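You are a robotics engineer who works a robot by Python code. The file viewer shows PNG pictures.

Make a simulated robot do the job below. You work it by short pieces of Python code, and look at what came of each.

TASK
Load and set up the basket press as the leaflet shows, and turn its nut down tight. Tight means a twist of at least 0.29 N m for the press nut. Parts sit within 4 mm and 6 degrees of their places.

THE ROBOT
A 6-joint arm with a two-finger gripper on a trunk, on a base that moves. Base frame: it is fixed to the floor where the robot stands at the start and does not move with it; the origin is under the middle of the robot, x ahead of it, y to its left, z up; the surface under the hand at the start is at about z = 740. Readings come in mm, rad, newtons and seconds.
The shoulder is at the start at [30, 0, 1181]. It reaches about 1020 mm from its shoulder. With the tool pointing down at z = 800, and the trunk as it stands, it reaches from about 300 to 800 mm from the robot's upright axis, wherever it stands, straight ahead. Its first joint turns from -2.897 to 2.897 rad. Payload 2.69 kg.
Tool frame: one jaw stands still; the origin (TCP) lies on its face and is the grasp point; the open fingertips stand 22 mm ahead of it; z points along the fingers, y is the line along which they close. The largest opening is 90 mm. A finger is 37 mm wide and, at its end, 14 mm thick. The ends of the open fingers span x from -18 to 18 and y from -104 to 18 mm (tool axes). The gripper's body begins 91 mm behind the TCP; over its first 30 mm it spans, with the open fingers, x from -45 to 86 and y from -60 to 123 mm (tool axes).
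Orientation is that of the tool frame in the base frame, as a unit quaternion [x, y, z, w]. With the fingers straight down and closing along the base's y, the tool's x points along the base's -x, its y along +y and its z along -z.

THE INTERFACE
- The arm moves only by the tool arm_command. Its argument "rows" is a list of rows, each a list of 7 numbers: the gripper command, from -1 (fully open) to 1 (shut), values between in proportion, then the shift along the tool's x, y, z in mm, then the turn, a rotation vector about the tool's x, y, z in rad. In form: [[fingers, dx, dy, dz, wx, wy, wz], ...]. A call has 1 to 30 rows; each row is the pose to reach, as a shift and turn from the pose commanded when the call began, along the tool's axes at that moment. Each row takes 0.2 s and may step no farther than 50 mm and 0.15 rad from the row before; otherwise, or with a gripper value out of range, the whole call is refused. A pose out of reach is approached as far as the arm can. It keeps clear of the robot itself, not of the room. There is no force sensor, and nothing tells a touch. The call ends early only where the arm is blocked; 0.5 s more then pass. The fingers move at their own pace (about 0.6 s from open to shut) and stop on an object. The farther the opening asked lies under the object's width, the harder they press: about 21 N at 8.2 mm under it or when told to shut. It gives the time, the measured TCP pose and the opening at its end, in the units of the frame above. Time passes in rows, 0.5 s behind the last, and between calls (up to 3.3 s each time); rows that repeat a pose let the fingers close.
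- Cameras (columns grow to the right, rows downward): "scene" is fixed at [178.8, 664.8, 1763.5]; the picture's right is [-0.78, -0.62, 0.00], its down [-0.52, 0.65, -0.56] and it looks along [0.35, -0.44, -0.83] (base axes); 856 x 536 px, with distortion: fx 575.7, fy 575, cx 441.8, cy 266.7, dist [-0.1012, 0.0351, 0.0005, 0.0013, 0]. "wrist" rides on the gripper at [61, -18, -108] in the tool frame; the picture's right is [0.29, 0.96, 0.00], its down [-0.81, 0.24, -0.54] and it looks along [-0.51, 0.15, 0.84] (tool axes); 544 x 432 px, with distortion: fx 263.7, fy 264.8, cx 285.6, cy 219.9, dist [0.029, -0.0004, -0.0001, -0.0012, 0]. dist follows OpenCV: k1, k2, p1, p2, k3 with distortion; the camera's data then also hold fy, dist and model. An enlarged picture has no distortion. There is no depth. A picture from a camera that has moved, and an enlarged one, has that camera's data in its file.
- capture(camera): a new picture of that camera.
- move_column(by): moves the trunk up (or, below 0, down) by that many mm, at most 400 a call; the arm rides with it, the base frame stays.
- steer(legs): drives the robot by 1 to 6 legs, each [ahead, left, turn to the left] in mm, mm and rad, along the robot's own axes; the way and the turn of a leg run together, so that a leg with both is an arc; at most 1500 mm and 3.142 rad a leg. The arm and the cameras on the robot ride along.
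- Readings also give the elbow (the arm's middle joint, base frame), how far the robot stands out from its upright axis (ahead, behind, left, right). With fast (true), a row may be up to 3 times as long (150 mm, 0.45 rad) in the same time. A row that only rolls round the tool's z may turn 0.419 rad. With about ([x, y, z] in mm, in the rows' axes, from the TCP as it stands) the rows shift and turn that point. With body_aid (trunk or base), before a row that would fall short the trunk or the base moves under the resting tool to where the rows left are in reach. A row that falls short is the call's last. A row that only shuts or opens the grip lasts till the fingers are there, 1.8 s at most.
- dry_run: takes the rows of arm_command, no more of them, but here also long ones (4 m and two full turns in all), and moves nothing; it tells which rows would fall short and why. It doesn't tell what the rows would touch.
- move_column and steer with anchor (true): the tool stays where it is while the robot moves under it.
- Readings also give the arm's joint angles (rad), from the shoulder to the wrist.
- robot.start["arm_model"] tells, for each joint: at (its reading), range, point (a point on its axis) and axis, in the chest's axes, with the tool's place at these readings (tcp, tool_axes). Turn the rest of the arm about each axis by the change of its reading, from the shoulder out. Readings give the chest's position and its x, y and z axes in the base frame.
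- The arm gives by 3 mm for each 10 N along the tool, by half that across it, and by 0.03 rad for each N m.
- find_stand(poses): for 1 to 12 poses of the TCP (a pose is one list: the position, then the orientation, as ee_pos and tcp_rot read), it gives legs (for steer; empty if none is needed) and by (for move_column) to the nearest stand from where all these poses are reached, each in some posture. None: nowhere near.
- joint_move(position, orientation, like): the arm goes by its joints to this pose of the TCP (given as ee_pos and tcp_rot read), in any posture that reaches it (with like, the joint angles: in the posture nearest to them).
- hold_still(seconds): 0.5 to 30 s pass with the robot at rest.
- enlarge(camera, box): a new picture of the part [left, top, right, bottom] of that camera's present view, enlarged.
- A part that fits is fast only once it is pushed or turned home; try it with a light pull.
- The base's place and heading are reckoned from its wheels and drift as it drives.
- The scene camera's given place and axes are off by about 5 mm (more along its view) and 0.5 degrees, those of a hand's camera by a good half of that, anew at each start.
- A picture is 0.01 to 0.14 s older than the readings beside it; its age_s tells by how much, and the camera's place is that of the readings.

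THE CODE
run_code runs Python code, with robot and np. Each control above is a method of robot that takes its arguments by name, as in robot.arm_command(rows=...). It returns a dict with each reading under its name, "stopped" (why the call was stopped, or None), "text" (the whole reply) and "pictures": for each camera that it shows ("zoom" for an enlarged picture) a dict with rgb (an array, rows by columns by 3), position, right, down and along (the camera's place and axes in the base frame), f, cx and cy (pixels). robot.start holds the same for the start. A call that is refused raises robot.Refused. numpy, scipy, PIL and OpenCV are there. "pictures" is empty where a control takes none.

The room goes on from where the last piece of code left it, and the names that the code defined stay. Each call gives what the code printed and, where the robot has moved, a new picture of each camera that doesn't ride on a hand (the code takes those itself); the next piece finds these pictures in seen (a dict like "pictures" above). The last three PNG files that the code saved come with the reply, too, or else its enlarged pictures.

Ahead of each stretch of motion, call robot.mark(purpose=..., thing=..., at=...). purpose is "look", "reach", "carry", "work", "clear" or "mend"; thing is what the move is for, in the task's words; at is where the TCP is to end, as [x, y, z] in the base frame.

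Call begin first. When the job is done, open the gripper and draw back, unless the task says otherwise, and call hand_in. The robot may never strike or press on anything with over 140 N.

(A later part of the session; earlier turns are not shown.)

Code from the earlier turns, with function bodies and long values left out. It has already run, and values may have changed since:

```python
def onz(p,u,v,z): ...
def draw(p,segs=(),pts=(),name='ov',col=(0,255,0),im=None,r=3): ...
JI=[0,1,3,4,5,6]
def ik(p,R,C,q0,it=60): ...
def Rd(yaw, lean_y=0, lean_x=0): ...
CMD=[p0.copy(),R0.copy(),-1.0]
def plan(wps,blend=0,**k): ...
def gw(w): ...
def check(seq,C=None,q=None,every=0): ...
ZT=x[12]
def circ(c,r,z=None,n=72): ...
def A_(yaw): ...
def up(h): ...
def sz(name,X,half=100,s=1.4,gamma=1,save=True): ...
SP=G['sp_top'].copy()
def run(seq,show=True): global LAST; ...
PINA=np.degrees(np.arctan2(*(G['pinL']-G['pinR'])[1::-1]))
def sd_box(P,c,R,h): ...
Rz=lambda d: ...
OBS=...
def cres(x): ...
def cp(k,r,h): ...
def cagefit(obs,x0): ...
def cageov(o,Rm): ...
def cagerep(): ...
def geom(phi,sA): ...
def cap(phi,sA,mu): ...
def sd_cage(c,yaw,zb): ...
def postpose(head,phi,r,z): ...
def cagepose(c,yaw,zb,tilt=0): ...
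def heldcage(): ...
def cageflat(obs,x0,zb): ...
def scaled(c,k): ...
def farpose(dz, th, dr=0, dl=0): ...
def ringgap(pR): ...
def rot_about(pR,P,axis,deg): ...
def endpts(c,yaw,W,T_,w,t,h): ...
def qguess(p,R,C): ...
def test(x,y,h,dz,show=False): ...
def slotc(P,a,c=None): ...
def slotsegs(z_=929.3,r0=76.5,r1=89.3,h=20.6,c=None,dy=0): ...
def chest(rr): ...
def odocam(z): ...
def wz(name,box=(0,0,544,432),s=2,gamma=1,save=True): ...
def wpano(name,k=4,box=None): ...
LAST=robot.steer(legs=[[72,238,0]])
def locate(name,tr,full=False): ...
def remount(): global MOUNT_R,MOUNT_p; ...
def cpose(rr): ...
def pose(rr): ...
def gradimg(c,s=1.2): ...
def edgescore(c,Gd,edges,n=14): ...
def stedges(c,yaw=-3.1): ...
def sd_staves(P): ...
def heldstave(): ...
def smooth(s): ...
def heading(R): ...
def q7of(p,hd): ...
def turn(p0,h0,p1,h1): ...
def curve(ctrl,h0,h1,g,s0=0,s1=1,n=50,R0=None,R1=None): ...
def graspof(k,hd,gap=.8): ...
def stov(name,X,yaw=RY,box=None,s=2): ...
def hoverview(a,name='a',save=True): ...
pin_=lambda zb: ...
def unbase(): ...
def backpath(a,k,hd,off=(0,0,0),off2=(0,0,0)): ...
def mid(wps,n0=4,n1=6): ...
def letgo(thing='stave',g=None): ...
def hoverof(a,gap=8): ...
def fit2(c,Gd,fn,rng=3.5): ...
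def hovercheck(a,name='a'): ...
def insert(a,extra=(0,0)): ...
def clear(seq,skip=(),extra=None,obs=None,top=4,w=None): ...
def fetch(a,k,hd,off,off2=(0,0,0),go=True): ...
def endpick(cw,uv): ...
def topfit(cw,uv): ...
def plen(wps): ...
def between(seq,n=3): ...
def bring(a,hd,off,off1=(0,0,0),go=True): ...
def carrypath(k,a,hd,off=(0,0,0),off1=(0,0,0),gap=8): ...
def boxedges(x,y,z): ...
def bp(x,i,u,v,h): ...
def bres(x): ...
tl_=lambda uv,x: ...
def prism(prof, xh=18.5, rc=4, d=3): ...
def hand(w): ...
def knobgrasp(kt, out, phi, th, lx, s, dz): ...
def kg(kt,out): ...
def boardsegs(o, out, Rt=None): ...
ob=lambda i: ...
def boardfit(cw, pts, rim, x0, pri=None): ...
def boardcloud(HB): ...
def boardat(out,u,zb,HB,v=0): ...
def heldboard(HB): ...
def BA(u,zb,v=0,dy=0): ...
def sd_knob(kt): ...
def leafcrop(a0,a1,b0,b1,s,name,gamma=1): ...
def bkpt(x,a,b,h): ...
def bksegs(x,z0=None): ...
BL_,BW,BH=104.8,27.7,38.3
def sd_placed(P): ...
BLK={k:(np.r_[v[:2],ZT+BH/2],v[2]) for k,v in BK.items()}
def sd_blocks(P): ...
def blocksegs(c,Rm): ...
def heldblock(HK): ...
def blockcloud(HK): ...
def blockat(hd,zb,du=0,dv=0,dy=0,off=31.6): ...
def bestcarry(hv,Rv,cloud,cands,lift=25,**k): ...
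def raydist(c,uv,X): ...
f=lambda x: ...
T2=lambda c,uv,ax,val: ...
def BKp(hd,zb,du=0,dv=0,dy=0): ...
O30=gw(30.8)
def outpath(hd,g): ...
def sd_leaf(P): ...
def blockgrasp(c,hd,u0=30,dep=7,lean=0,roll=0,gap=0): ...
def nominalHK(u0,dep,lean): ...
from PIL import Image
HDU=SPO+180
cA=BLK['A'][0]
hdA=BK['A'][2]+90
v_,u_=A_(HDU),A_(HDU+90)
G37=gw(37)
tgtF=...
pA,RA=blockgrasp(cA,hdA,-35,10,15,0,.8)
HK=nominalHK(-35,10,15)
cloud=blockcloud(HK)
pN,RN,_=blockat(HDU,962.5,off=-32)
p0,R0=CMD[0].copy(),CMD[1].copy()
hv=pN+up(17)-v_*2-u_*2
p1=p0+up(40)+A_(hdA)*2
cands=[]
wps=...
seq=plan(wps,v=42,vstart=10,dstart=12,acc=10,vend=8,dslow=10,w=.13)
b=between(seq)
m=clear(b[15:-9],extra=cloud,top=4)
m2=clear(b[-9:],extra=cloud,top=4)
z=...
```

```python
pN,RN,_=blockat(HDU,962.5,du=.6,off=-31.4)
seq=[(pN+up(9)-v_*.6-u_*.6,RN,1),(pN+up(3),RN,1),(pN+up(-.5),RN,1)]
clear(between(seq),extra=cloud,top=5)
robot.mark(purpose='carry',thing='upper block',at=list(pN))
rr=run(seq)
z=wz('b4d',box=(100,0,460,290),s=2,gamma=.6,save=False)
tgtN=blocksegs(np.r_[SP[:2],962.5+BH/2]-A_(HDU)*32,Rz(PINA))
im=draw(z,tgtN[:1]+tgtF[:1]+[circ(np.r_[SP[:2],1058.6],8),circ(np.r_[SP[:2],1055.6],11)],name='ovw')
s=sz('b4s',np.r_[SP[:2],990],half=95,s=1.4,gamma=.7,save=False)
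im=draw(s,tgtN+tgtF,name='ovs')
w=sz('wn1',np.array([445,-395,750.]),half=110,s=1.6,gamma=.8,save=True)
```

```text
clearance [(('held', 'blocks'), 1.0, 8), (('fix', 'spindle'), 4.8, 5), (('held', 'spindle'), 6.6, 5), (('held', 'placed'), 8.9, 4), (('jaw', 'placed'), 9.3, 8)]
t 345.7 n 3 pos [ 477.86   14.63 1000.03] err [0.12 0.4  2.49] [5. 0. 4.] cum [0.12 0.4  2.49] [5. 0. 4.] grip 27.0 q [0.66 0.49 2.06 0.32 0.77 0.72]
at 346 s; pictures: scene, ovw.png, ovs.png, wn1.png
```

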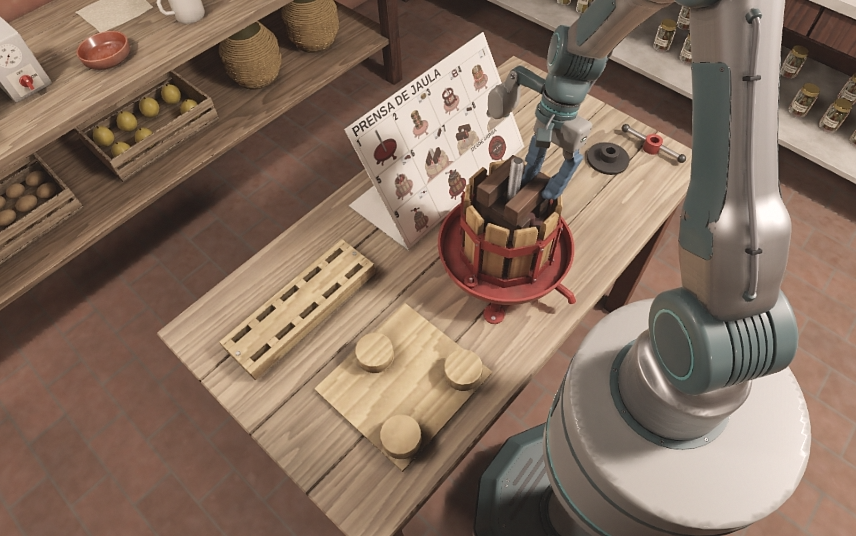

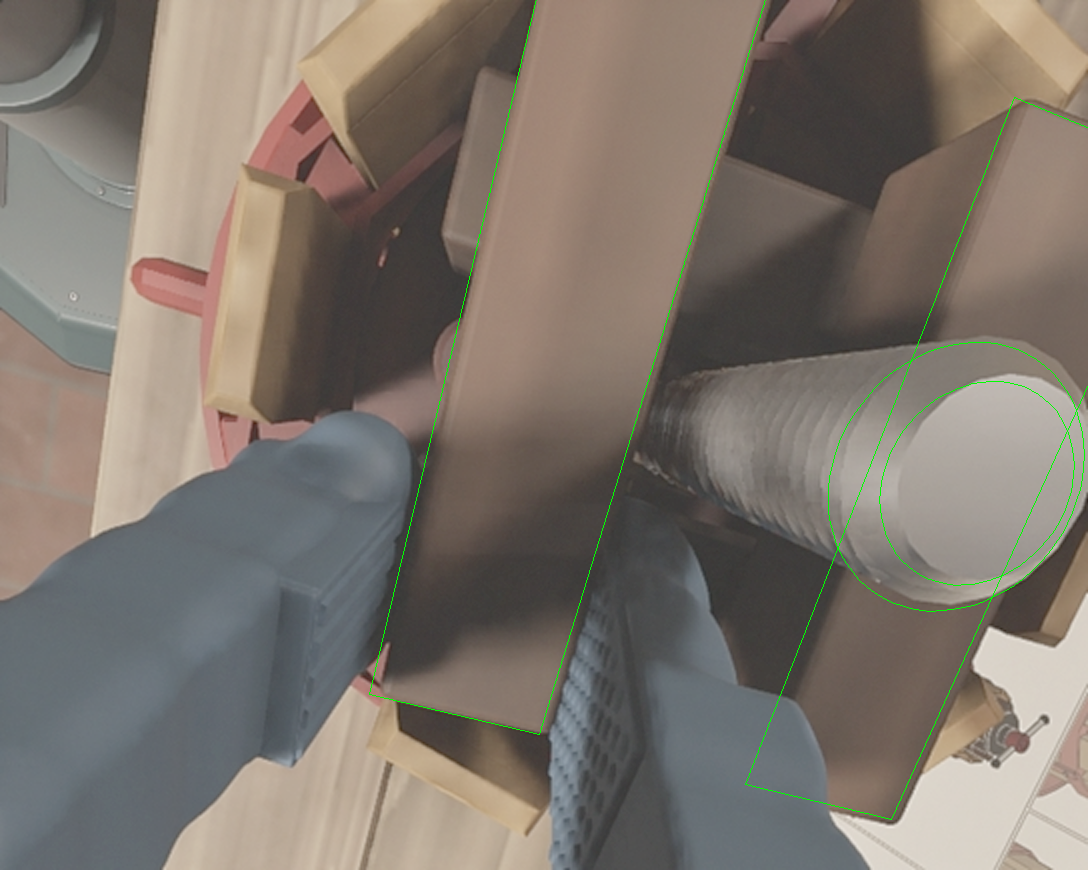

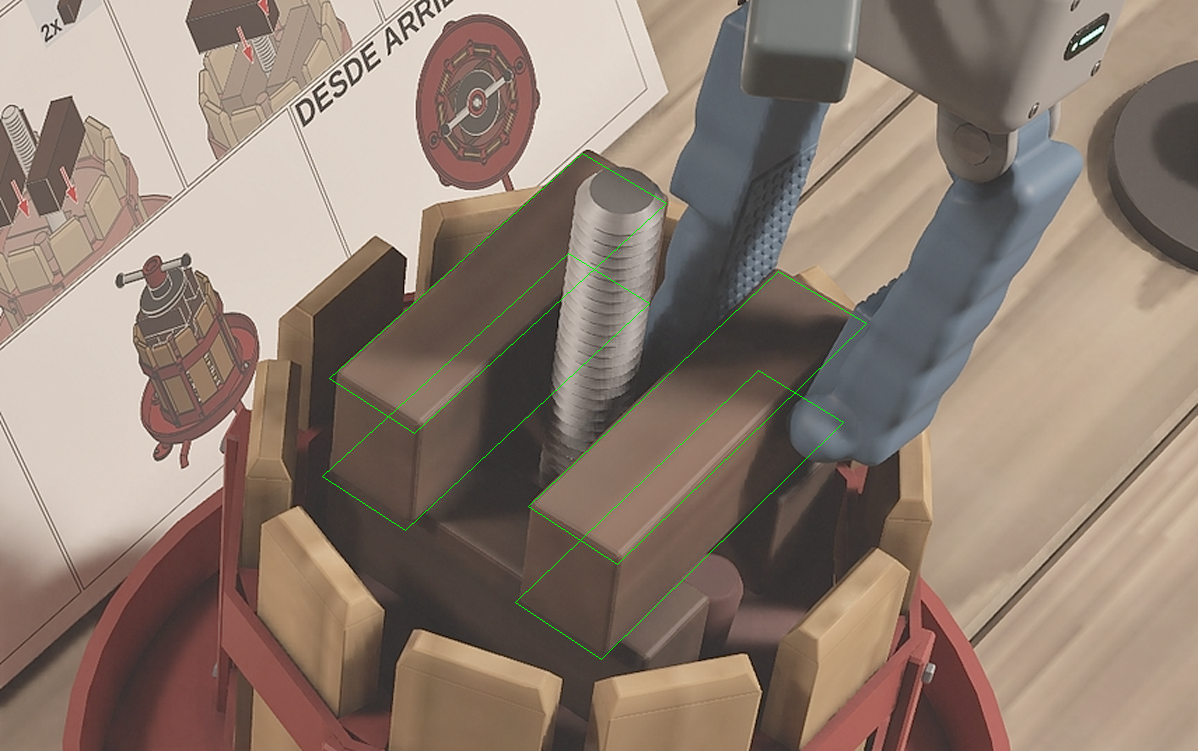

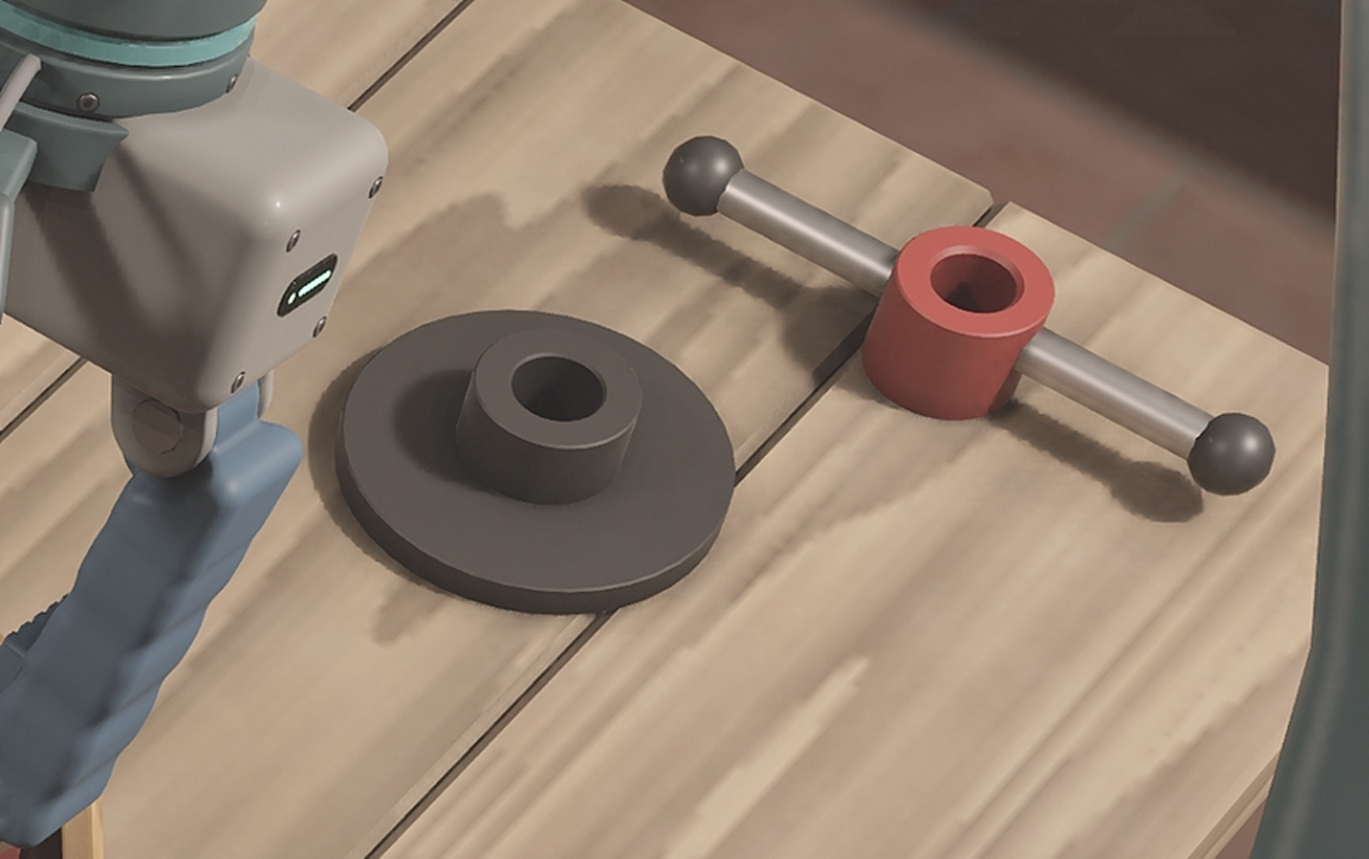

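```python
BLK['U2']=(np.r_[SP[:2],962.5+BH/2]-A_(HDU)*31.8,PINA)
wS=sz('wS',np.array([485,-350,750.]),half=58,s=1.6,gamma=.6)
nS=sz('nS',np.array([405,-440,760.]),half=75,s=1.6,gamma=.7)
print(wS['rgb'].shape,nS['rgb'].shape)
```

```text
(859, 1369, 3) (859, 1369, 3)
at 346 s; pictures: wS.png, nS.png
```

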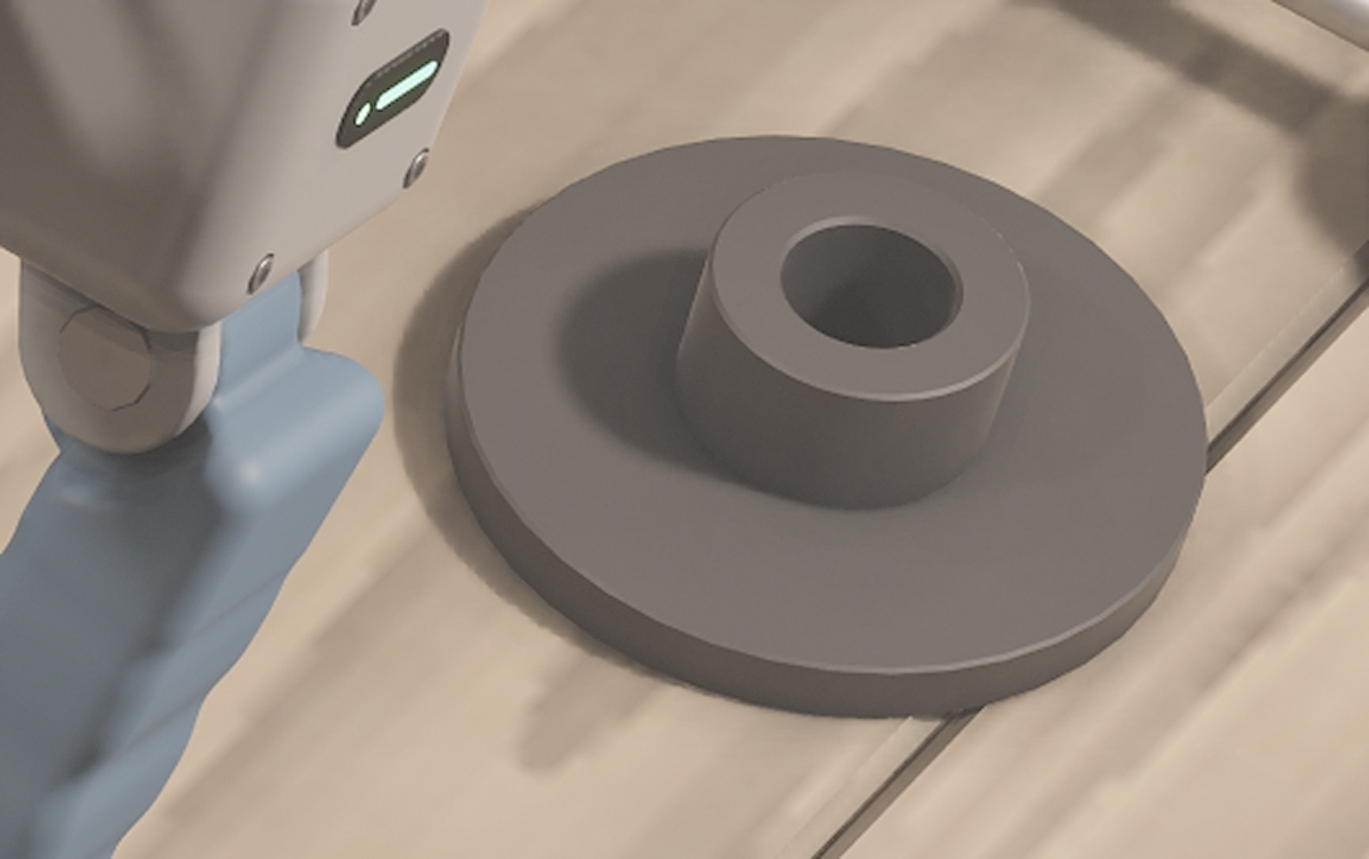

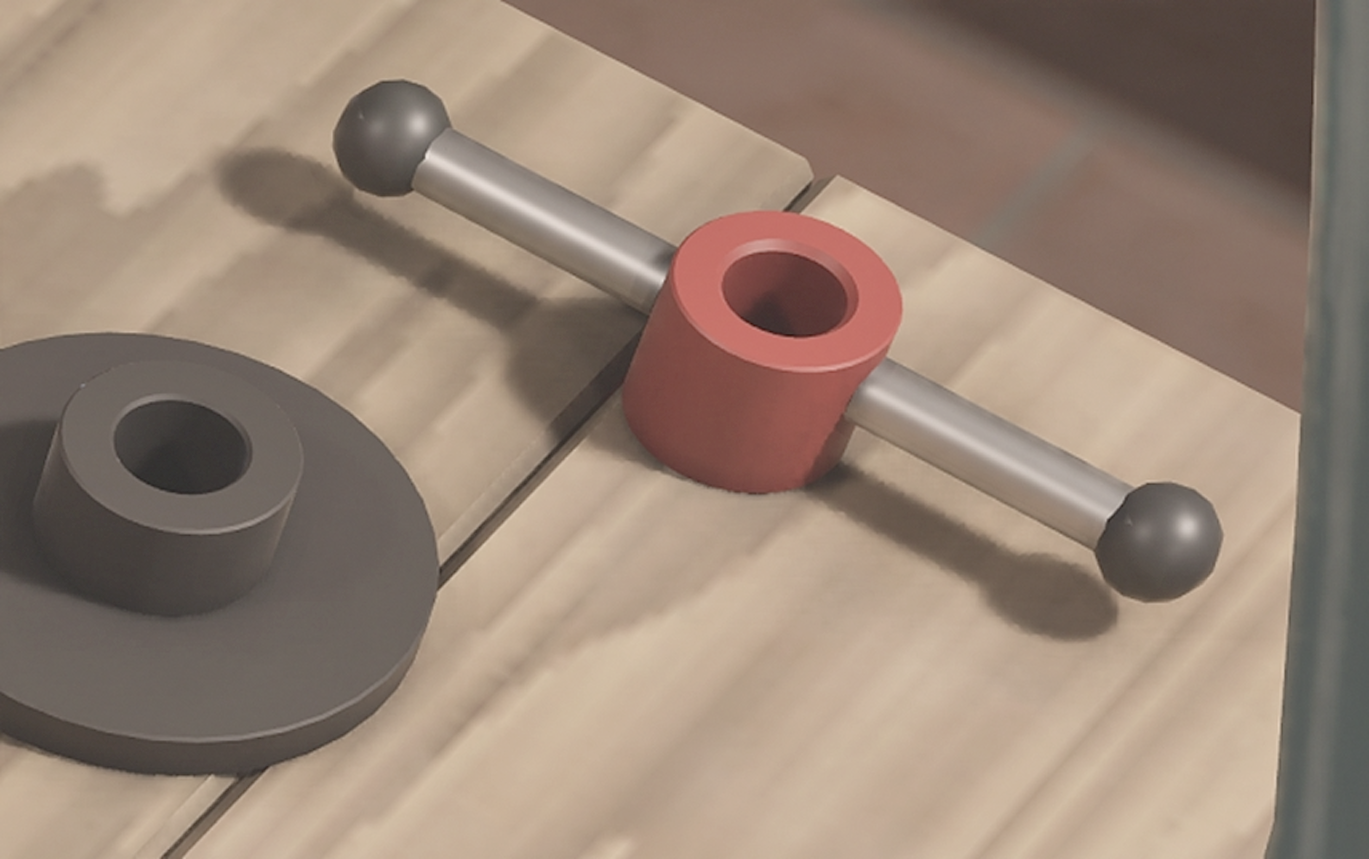

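```python
from scipy.optimize import least_squares
def rres(p,pts,c,r,z): return [np.linalg.norm(onz(p,u,v,z)[:2]-c)-r for u,v in pts]
bot=[(452,455),(480,533),(560,613),(660,675),(780,708),(880,717),(980,704),(1080,663),(1140,615)]
top=[(500,246),(560,188),(660,148),(780,135),(900,149),(1040,203),(1140,286),(1195,385),(1205,470),(1170,565),(1060,645),(920,674),(780,660),(640,606),(520,511),(462,400)]
hubt=[(707,270),(730,335),(800,385),(880,401),(960,391),(1015,352),(1029,300),(1000,232),(920,181),(830,171),(750,196)]
hubb=[(678,385),(700,440),(760,487),(860,509),(940,488)]
hole=[(779,275),(800,318),(880,348),(940,333),(963,293),(940,247),(860,215),(800,232)]
def f(x):
    c=x[:2];return rres(wS,bot,c,x[2],ZT)+rres(wS,top,c,x[2],ZT+x[3])+rres(wS,hubt,c,x[4],ZT+x[5])+rres(wS,hubb,c,x[4],ZT+x[3])+rres(wS,hole,c,x[6],ZT+x[5])
o=least_squares(f,[485,-350,50,8,21,30,12]);WF=o.x;print(WF.round(2),np.std(o.fun))
nb=[(624,400),(640,440),(690,476),(750,492),(810,484),(845,452)]
nt=[(671,280),(690,240),(740,214),(790,212),(850,232),(890,270),(902,310),(885,350),(820,373),(750,360),(695,325)]
nh=[(720,285),(740,250),(780,238),(830,254),(858,298),(840,328),(800,337),(750,322)]
def f(x):
    c=x[:2];return rres(nS,nb,c,x[2],ZT)+rres(nS,nt,c,x[2],ZT+x[3])+rres(nS,nh,c,x[4],ZT+x[3])
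o=least_squares(f,[405,-440,20,32,12]);NF=o.x;print(NF.round(2),np.std(o.fun))
for h in (14,16,18,20,22):
    a,b=onz(nS,391,138,ZT+h),onz(nS,1159,542,ZT+h);print(h,a,b,((a+b)/2)[:2]-NF[:2],np.linalg.norm(a-b),np.degrees(np.arctan2(*(a-b)[1::-1])))
d=np.linalg.norm(np.r_[NF[:2],ZT+18]-nS['position']);print('mm/px',(np.r_[NF[:2],ZT+18]-nS['position'])@nS['along']/nS['f'])
im=draw(wS,[circ(WF[:2],WF[2],ZT),circ(WF[:2],WF[2],ZT+WF[3]),circ(WF[:2],WF[4],ZT+WF[3]),circ(WF[:2],WF[4],ZT+WF[5]),circ(WF[:2],WF[6],ZT+WF[5])],name='ovw')
im=draw(nS,[circ(NF[:2],NF[2],ZT),circ(NF[:2],NF[2],ZT+NF[3]),circ(NF[:2],NF[4],ZT+NF[3])],name='ovn')
a=leafcrop(315,420,90,175,7,None,.8);b=leafcrop(5,110,3,88,7,None,.8);c=leafcrop(130,235,3,88,7,None,.8)
Image.fromarray(np.hstack([a,b,c])).save('lf.png')
```

```text
[ 472.06 -370.24   51.95    9.35   22.07   31.18   12.71] 0.44148875480030697
[ 397.61 -447.32   20.56   54.99   12.34] 4.43746608348411
14 [ 485.82 -485.02  753.49] [ 324.71 -476.13  753.49] [  7.65 -33.26] 161.35071854356036 -3.157380084178423
16 [ 485.19 -482.74  755.49] [ 324.4  -473.88  755.49] [  7.18 -30.99] 161.03305116025496 -3.1573800841784214
18 [ 484.57 -480.47  757.49] [ 324.09 -471.62  757.49] [  6.72 -28.73] 160.7153837769496 -3.157380084178338
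20 [ 483.94 -478.2   759.49] [ 323.79 -469.37  759.49] [  6.25 -26.47] 160.39771639364426 -3.157380084178416
22 [ 483.32 -475.93  761.49] [ 323.48 -467.11  761.49] [  5.78 -24.2 ] 160.0800490103388 -3.1573800841784156
mm/px 0.18399430100316
at 346 s; pictures: ovw.png, ovn.png
```

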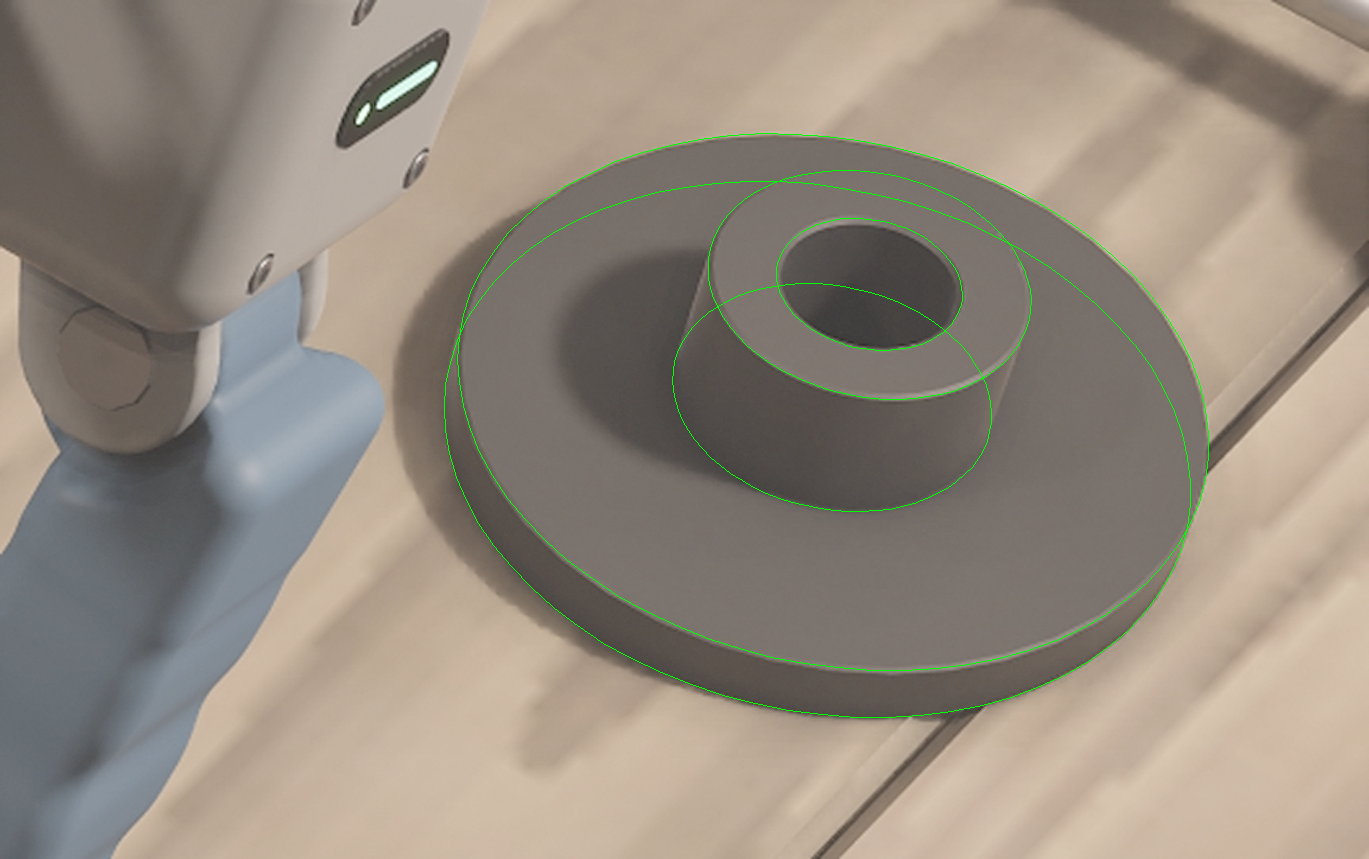

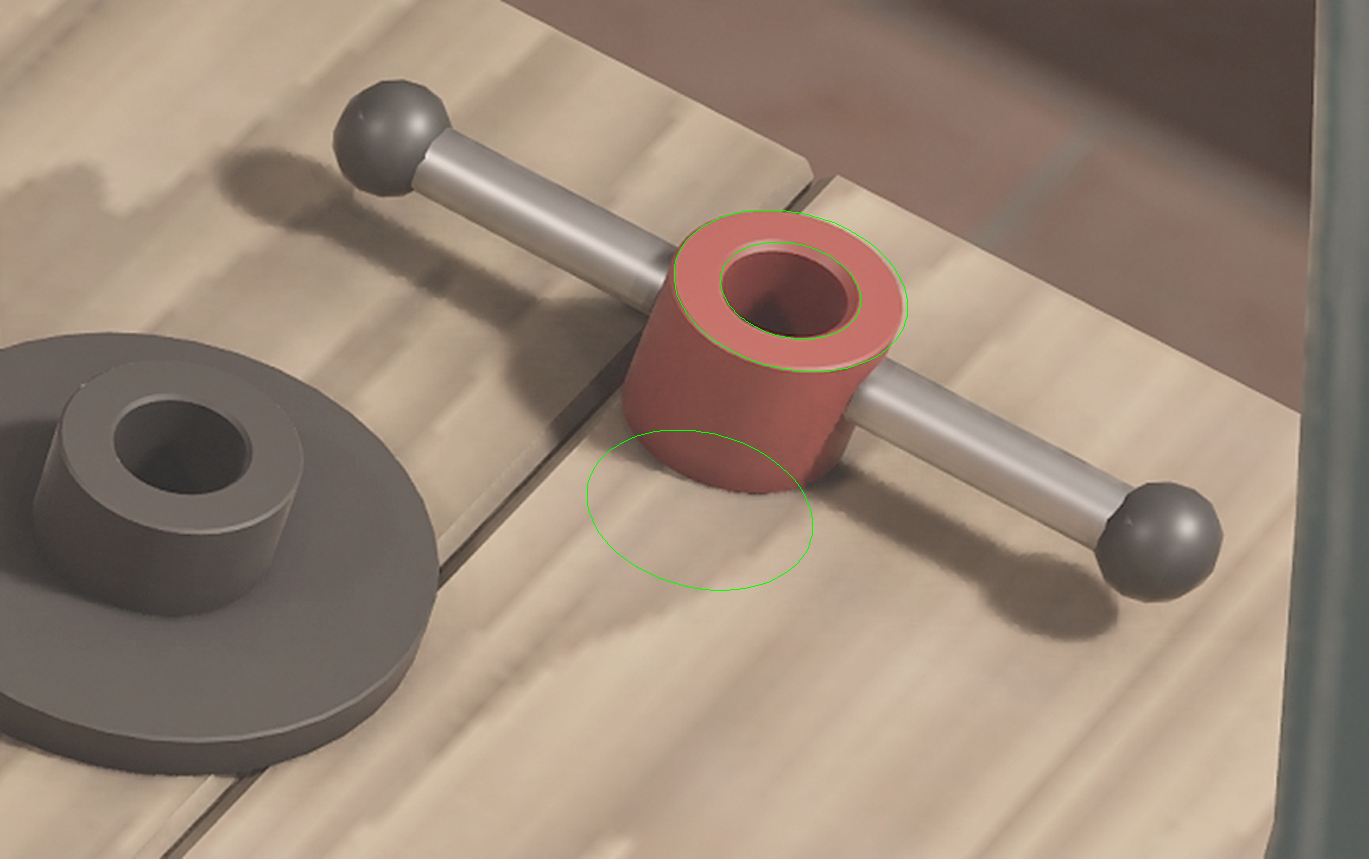

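```python
o=least_squares(f,[405,-475,21,30,12]);NF=o.x;print(NF.round(2),np.std(o.fun))
for h in (16,18,20,22):
    a,b=onz(nS,391,138,ZT+h),onz(nS,1159,542,ZT+h);print(h,a,b,((a+b)/2)[:2]-NF[:2],np.linalg.norm(a-b),np.degrees(np.arctan2(*(a-b)[1::-1])))
im=draw(nS,[circ(NF[:2],NF[2],ZT),circ(NF[:2],NF[2],ZT+NF[3]),circ(NF[:2],NF[4],ZT+NF[3])],name='ovn')
a=leafcrop(315,420,90,175,6,None,.8);b=leafcrop(5,110,3,88,6,None,.8);c=leafcrop(130,235,3,88,6,None,.8);d=leafcrop(285,390,3,88,6,None,.8)
Image.fromarray(np.vstack([np.hstack([a,b]),np.hstack([c,d])])).save('lf2.png')
```

```text
[ 403.63 -474.7    20.88   31.01   12.64] 0.39480108877634823
16 [ 485.19 -482.74  755.49] [ 324.4  -473.88  755.49] [ 1.17 -3.61] 161.03305116025496 -3.1573800841784214
18 [ 484.57 -480.47  757.49] [ 324.09 -471.62  757.49] [ 0.71 -1.35] 160.7153837769496 -3.157380084178338
20 [ 483.94 -478.2   759.49] [ 323.79 -469.37  759.49] [0.24 0.91] 160.39771639364426 -3.157380084178416
22 [ 483.32 -475.93  761.49] [ 323.48 -467.11  761.49] [-0.23  3.18] 160.0800490103388 -3.1573800841784156
at 346 s; pictures: ovn.png, lf2.png
```

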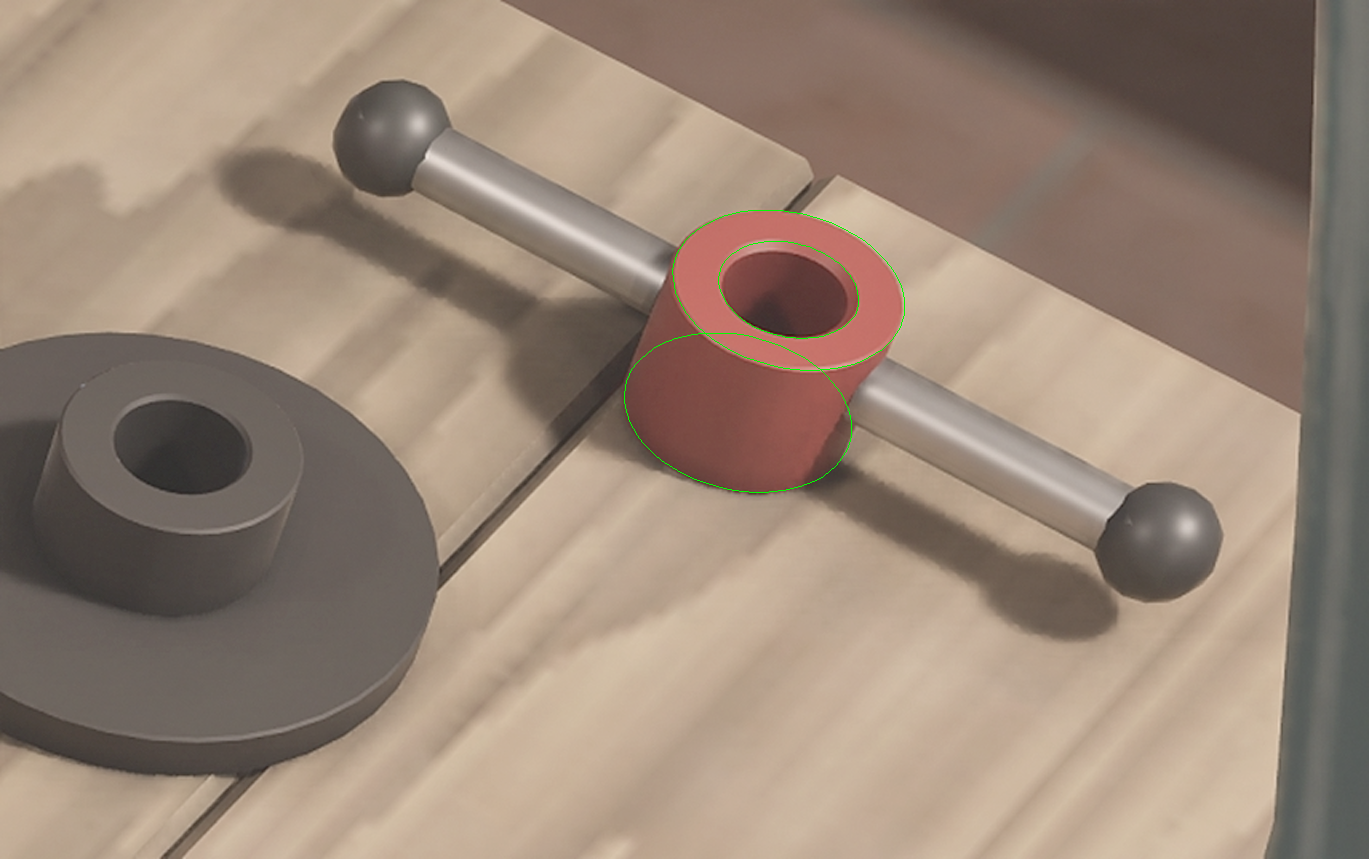

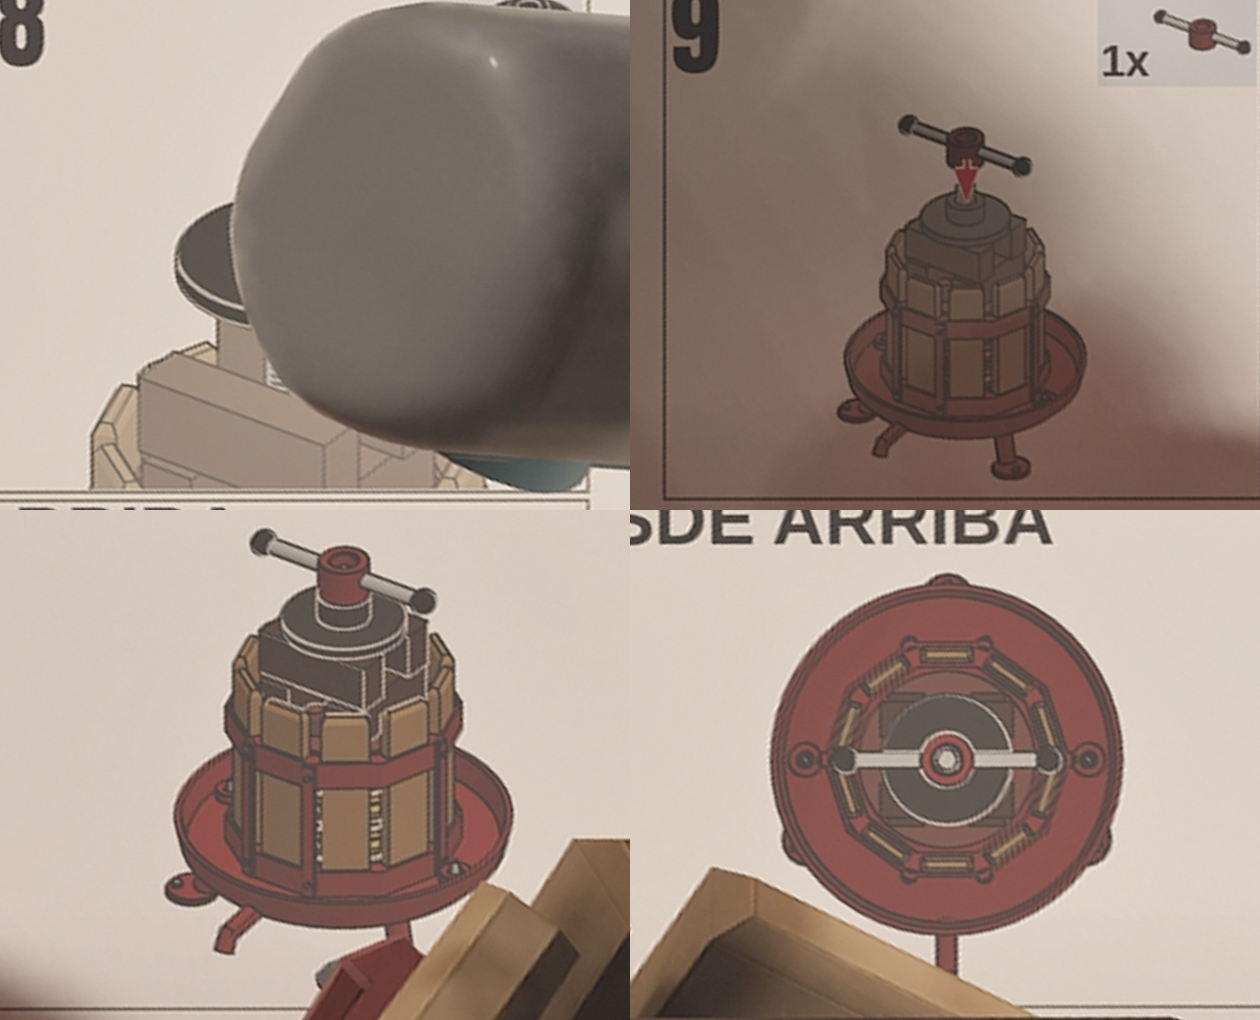

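```python
WC=WF[:2].copy();NC=NF[:2].copy();WR,WT,WHR,WH=52.,9.7,22.,31.5;NR,NH,NBH,NBL=21.,31.3,19.5,80.
def hubgrasp(c,ztcp,hd,r,gap=0): return np.r_[c[:2],ztcp]+A_(hd)*(r+gap),Rd(hd)
C=chest(LAST);q0=np.array(LAST['joint angles'])
for hd in(-36,-20,0,20):
    p,R=hubgrasp(WC,ZT+WT+23,hd,WHR);q,e=ik(p,R,C,q0);print('washer',hd,p,q[JI],e)
for hd in (86.8,-93.2):
    for zz in (ZT+24,ZT+80):
        p,R=hubgrasp(NC,zz,hd,NR);q,e=ik(p,R,C,q0);print('nut',hd,p,q[JI],e)
print(robot.start['arm_model'])
print(LAST['text'])
```

```text
washer -36 [ 489.86 -383.17  772.19] [ 1.01  1.42  0.78 -0.    0.93  1.19] 1.8994714875950978e-07
washer -20 [ 492.73 -377.76  772.19] [ 1.    1.41  0.81 -0.    0.92  0.92] 5.1128873186524594e-05
washer 0 [ 494.06 -370.24  772.19] [ 1.    1.39  0.86 -0.    0.89  0.57] 1.4384222671541028e-05
washer 20 [ 492.73 -362.71  772.19] [ 0.99  1.37  0.91 -0.    0.86  0.23] 5.556025149278858e-06
nut 86.8 [ 404.8  -453.73  763.49] [ 1.16  1.56  0.5  -0.    1.07 -1.1 ] 1.955235575624455e-06
nut 86.8 [ 404.8  -453.73  819.49] [ 1.16  1.42  0.66 -0.    1.07 -1.1 ] 3.0182912764949415e-05
nut -93.2 [ 402.45 -495.66  763.49] [ 1.18  1.78  0.03 -0.    1.33  2.02] 0.1095418559501973
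nut -93.2 [ 402.45 -495.66  819.49] [ 1.18  1.71  0.03 -0.    1.4   2.02] 0.07433329237690217
{'at': [-0.07313, 0.24312, 0.0, 1.74393, -0.00035, 1.15296, 0.07313], 'range': [[-2.86234, 2.86234], [-1.46608, 2.05949], [0.0, 0.0], [0.03491, 2.56563], [-2.86234, 2.86234], [-2.00713, 2.00713], [-3.00197, 3.00197]], 'point': [[27.4, -0.1, -172.4], [27.0, -0.2, 0.7], [55.9, 2.0, 118.9], [161.6, 9.7, 385.3], [286.9, 18.9, 373.3], [519.4, 35.9, 271.0], [519.7, 35.9, 201.0]], 'axis': [[0.0026, 0.0001, -1.0], [-0.073, 0.9973, 0.0], [0.0, 0.0, 0.0], [-0.073, 0.9973, 0.0], [0.9132, 0.0668, -0.402], [-0.0731, 0.9973, -0.0003], [0.0041, 0.0, -1.0]], 'slides': [False, False, False, False, False, False, False], 'tcp': [520.4, 35.9, 33.0], 'tool_axes': [[-1.0, 0.0, -0.0041], [0.0, 1.0, 0.0], [0.0041, 0.0, -1.0]]}
time: 345.7
ee_pos: [479.6, 15.0, 999.2]
tcp_rot: [0.721, 0.68, 0.097, -0.092]
grip_width: 27.0
joint angles: [0.656, 0.492, 0.0, 2.061, 0.318, 0.766, 0.717]
elbow: [284.4, 102.6, 1522.6]
joints allow a turn about the tool's z of: [2.269, -3.665]
trunk travel left (down, up): [-250.0, 290.0]
robot x, y, heading: [72.0, 240.1, -0.0]
stands out: [532.0, 270.0, 270.0, 350.0]
chest position: [75.3, 238.1, 1181.7]
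chest axes: [[1.0, -0.0024, -0.0022], [0.0024, 1.0, 0.0012], [0.0021, -0.0012, 1.0]]
at 346 s; pictures: none, as the robot has not moved
```

```python
def sd_cyl(P,c,r,z0,z1):
    a=np.linalg.norm(P[:,:2]-np.array(c)[:2],axis=1)-r;b=np.abs(P[:,2]-(z0+z1)/2)-(z1-z0)/2
    return np.minimum(np.maximum(a,b),0)+np.hypot(np.maximum(a,0),np.maximum(b,0))
WST=[WC.copy(),ZT];NST=[NC.copy(),ZT,-3.16]
OBS['washer']=lambda P:np.minimum(sd_cyl(P,WST[0],WR,WST[1],WST[1]+WT),sd_cyl(P,WST[0],WHR,WST[1],WST[1]+WH))
def sd_nut(P):
    c=np.r_[NST[0],NST[1]+NBH];a=A_(NST[2]);t=np.clip((P-c)@a,-NBL,NBL)
    d=np.linalg.norm(P-c-t[:,None]*a,axis=1)-7
    for s_ in(1,-1):d=np.minimum(d,np.linalg.norm(P-c-s_*NBL*a,axis=1)-11)
    return np.minimum(d,sd_cyl(P,NST[0],NR,NST[1],NST[1]+NH))
OBS['nut']=sd_nut
pW,RW=hubgrasp(WC,ZT+WT+23,HDU,WHR,0)
hvW=pW+up(45)+v_*4;G56=gw(56)
p0,R0=CMD[0].copy(),CMD[1].copy()
o1=p0+up(10)+v_*1.2-u_*2;o2=p0+up(30)+v_*1.8-u_*10
cv=curve([o2,o2+np.array((0,-50,40)),np.array((492,-330,1020)),hvW+np.array((0,0,110)),hvW],heading(R0),HDU,G56,.05,.7,R0=R0,R1=RW)
wps=[(o1,R0,O30),(o2,R0,O30)]+[(p,R,O30 if i<6 else g) for i,(p,R,g) in enumerate(cv)]
seq=plan(wps,v=47,vstart=14,dstart=12,acc=12,vend=12,dslow=10,w=.14);print(len(seq),plen(wps).round())
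m=clear(between(seq)[4:],top=6);check(seq)
for s_ in seq: print(s_[0].round(),round(heading(s_[1])),round(s_[2],2))
if m>0.5:
    rr=letgo('upper block',O30)
    robot.mark(purpose='reach',thing='washer',at=list(pW))
    rr=run(seq)
    def wsegs(c,zb): return [circ(c,WR,zb+WT),circ(c,WHR,zb+WT),circ(c,WHR,zb+WH),circ(c,12.5,zb+WH)]
    z=wz('wH',s=2,gamma=.55,save=False)
    draw(z,wsegs(WC,ZT),name='ovw')
    s=sz('b4s2',np.r_[SP[:2],990],half=95,s=1.4,gamma=.7,save=False)
    im=draw(s,tgtN+tgtF,name='ovs')
```

```text
16 527.0
clearance [(('jaw', 'blocks'), 1.3, 0), (('fix', 'blocks'), 1.8, 0), (('fix', 'spindle'), 9.1, 0), (('fix', 'washer'), 24.5, 43), (('jaw', 'placed'), 24.8, 0), (('fix', 'placed'), 29.6, 0)]
n 16 ik err 0.0001 max dq [0.05 0.11 0.13 0.04 0.06 0.02] qmin [ 0.65  0.46  0.9  -0.    0.77  0.64] qmax [0.99 1.31 2.05 0.31 0.96 0.74] end [ 0.99  1.31  0.9  -0.    0.93  0.64]
[ 479.   13. 1005.] -3 0.32
[ 479.    7. 1020.] -3 0.32
[ 479.  -12. 1035.] -3 0.32
[ 480.  -49. 1040.] -3 -0.24
[ 482.  -93. 1039.] -3 -0.24
[ 484. -137. 1033.] -3 -0.24
[ 486. -180. 1023.] -3 -0.24
[ 488. -223. 1009.] -3 -0.24
[ 490. -263.  990.] -3 -0.24
[ 493. -301.  967.] -3 -0.24
[ 495. -333.  936.] -3 -0.24
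[ 497. -357.  899.] -3 -0.24
[ 498. -368.  865.] -3 -0.24
[ 498. -371.  840.] -3 -0.24
[ 498. -372.  825.] -3 -0.24
[ 498. -372.  817.] -3 -0.24
t 346.5 n 1 pos [478.33  14.34 996.9 ] err [ 0.59  0.12 -0.65] [-1. -5.  3.] cum [ 0.59  0.12 -0.65] [-1. -5.  3.] grip 31.3 q [0.66 0.49 2.07 0.32 0.75 0.71]
t 350.1 n 16 pos [ 498.15 -371.77  816.99] err [ 0.13 -0.06 -0.2 ] [-1.  4. -3.] cum [ 0.13 -0.06 -0.2 ] [-1.  4. -3.] grip 56.1 q [ 0.99  1.29  0.93 -0.    0.92  0.64]
at 350 s; pictures: scene, ovw.png, ovs.png
```

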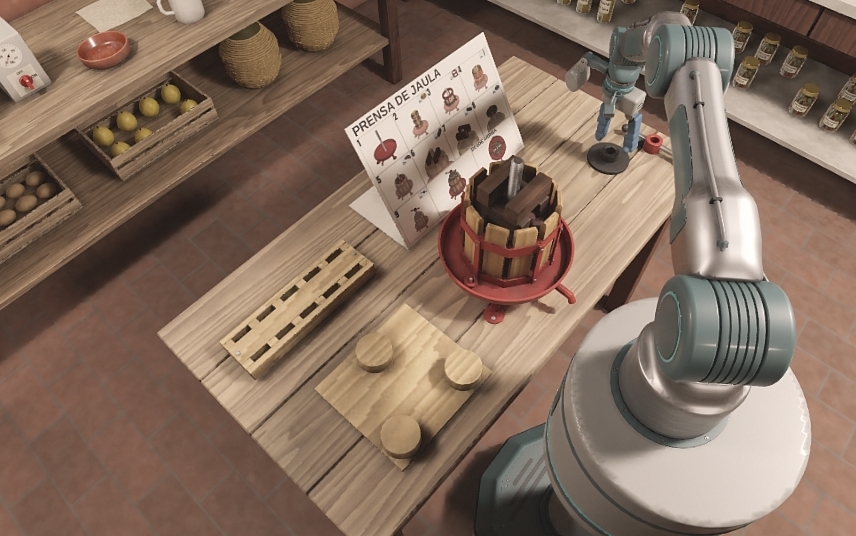

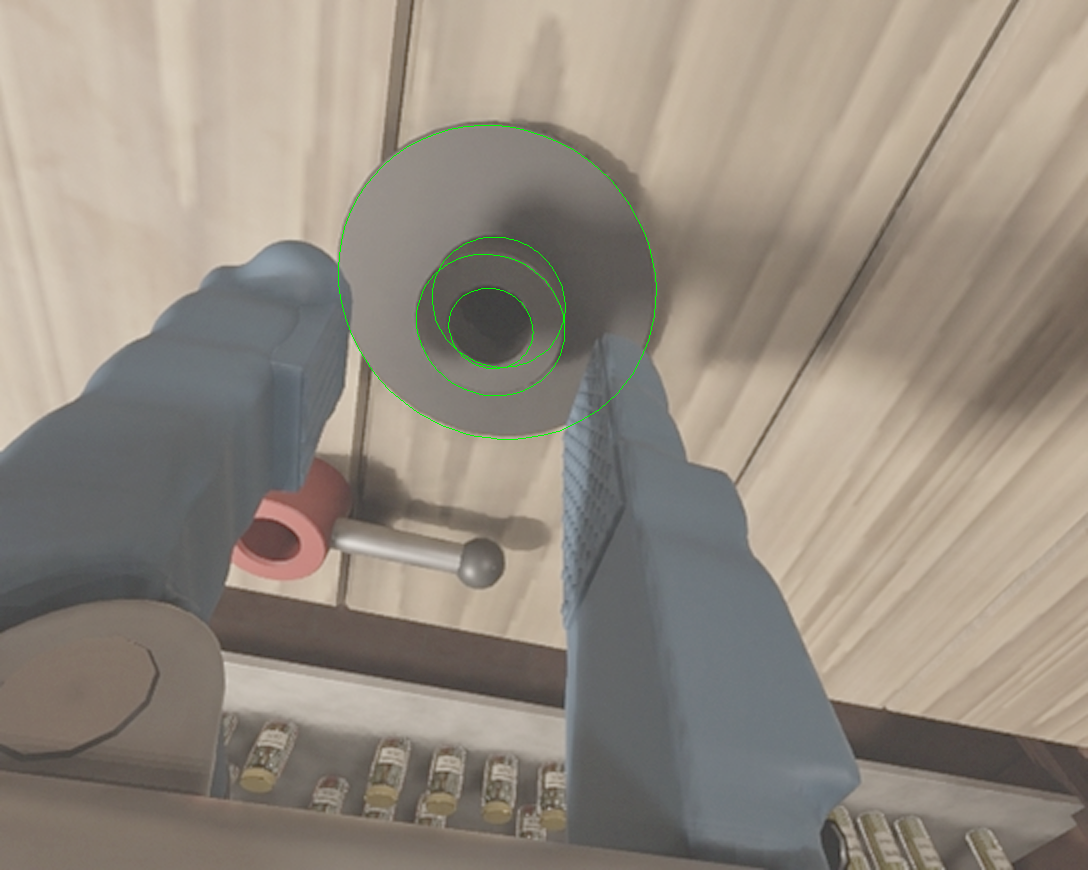

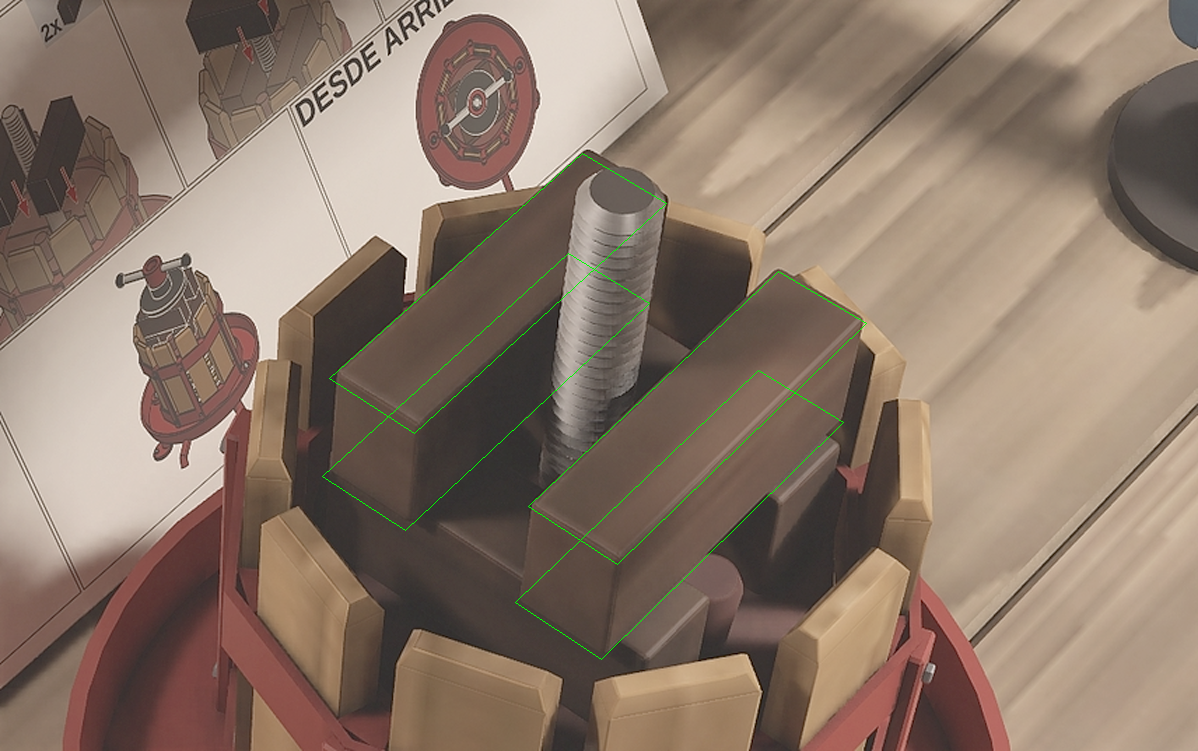

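```python
WC=WC+u_*.6;WST[0]=WC.copy()
pW,RW=hubgrasp(WC,ZT+WT+22.8,HDU,WHR,.6)
wps=[(pW+up(10)+v_*2,RW,G56),(pW,RW,G56)]
seq=plan(wps,v=24,vstart=14,acc=12,vend=6,dslow=6)
clear(between(seq),top=4);print(len(seq))
robot.mark(purpose='reach',thing='washer',at=list(pW))
rr=run(seq)
rr=run([(pW-v_*.4,RW,1)])
z=wz('wG',box=(80,40,420,312),s=2,gamma=.55,save=False)
draw(z,wsegs(WC,ZT),name='ovw')
s=sz('wGs',np.r_[WC,770],half=60,s=1.4,gamma=.7,save=False)
draw(s,wsegs(WC,ZT),name='ovs')
```

```text
Traceback (most recent call last):
  File "code211", line 1, in <module>
    WC=WC+u_*.6;WST[0]=WC.copy()
       ~~^~~~~~
ValueError: operands could not be broadcast together with shapes (2,) (3,)
at 350 s; pictures: none, as the robot has not moved
```

```python
WC=WC+u_[:2]*.6;WST[0]=WC.copy()
pW,RW=hubgrasp(WC,ZT+WT+22.8,HDU,WHR,.6)
wps=[(pW+up(10)+v_*2,RW,G56),(pW,RW,G56)]
seq=plan(wps,v=24,vstart=14,acc=12,vend=6,dslow=6)
clear(between(seq),top=4);print(len(seq))
robot.mark(purpose='reach',thing='washer',at=list(pW))
rr=run(seq)
rr=run([(pW-v_*.4,RW,1)])
z=wz('wG',box=(80,40,420,312),s=2,gamma=.55,save=False)
draw(z,wsegs(WC,ZT),name='ovw')
s=sz('wGs',np.r_[WC,770],half=60,s=1.4,gamma=.7,save=False)
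draw(s,wsegs(WC,ZT),name='ovs')
```

```text
clearance [(('fix', 'washer'), 0.6, 14), (('jaw', 'washer'), 6.9, 10), (('fix', 'table'), 8.9, 14), (('jaw', 'table'), 16.7, 14)]
5
t 351.4 n 5 pos [ 495.7  -371.84  771.11] err [ 1.04 -0.91 -0.88] [-2.  1. -3.] cum [ 1.04 -0.91 -0.88] [-2.  1. -3.] grip 56.1 q [ 1.    1.38  0.87 -0.    0.89  0.63]
t 352.4 n 1 pos [ 495.45 -371.83  771.11] err [ 1.19 -0.93 -0.88] [-2.  1. -4.] cum [ 1.19 -0.93 -0.88] [-2.  1. -4.] grip 41.9 q [1.   1.38 0.87 0.   0.89 0.63]
at 352 s; pictures: scene, ovw.png, ovs.png
```

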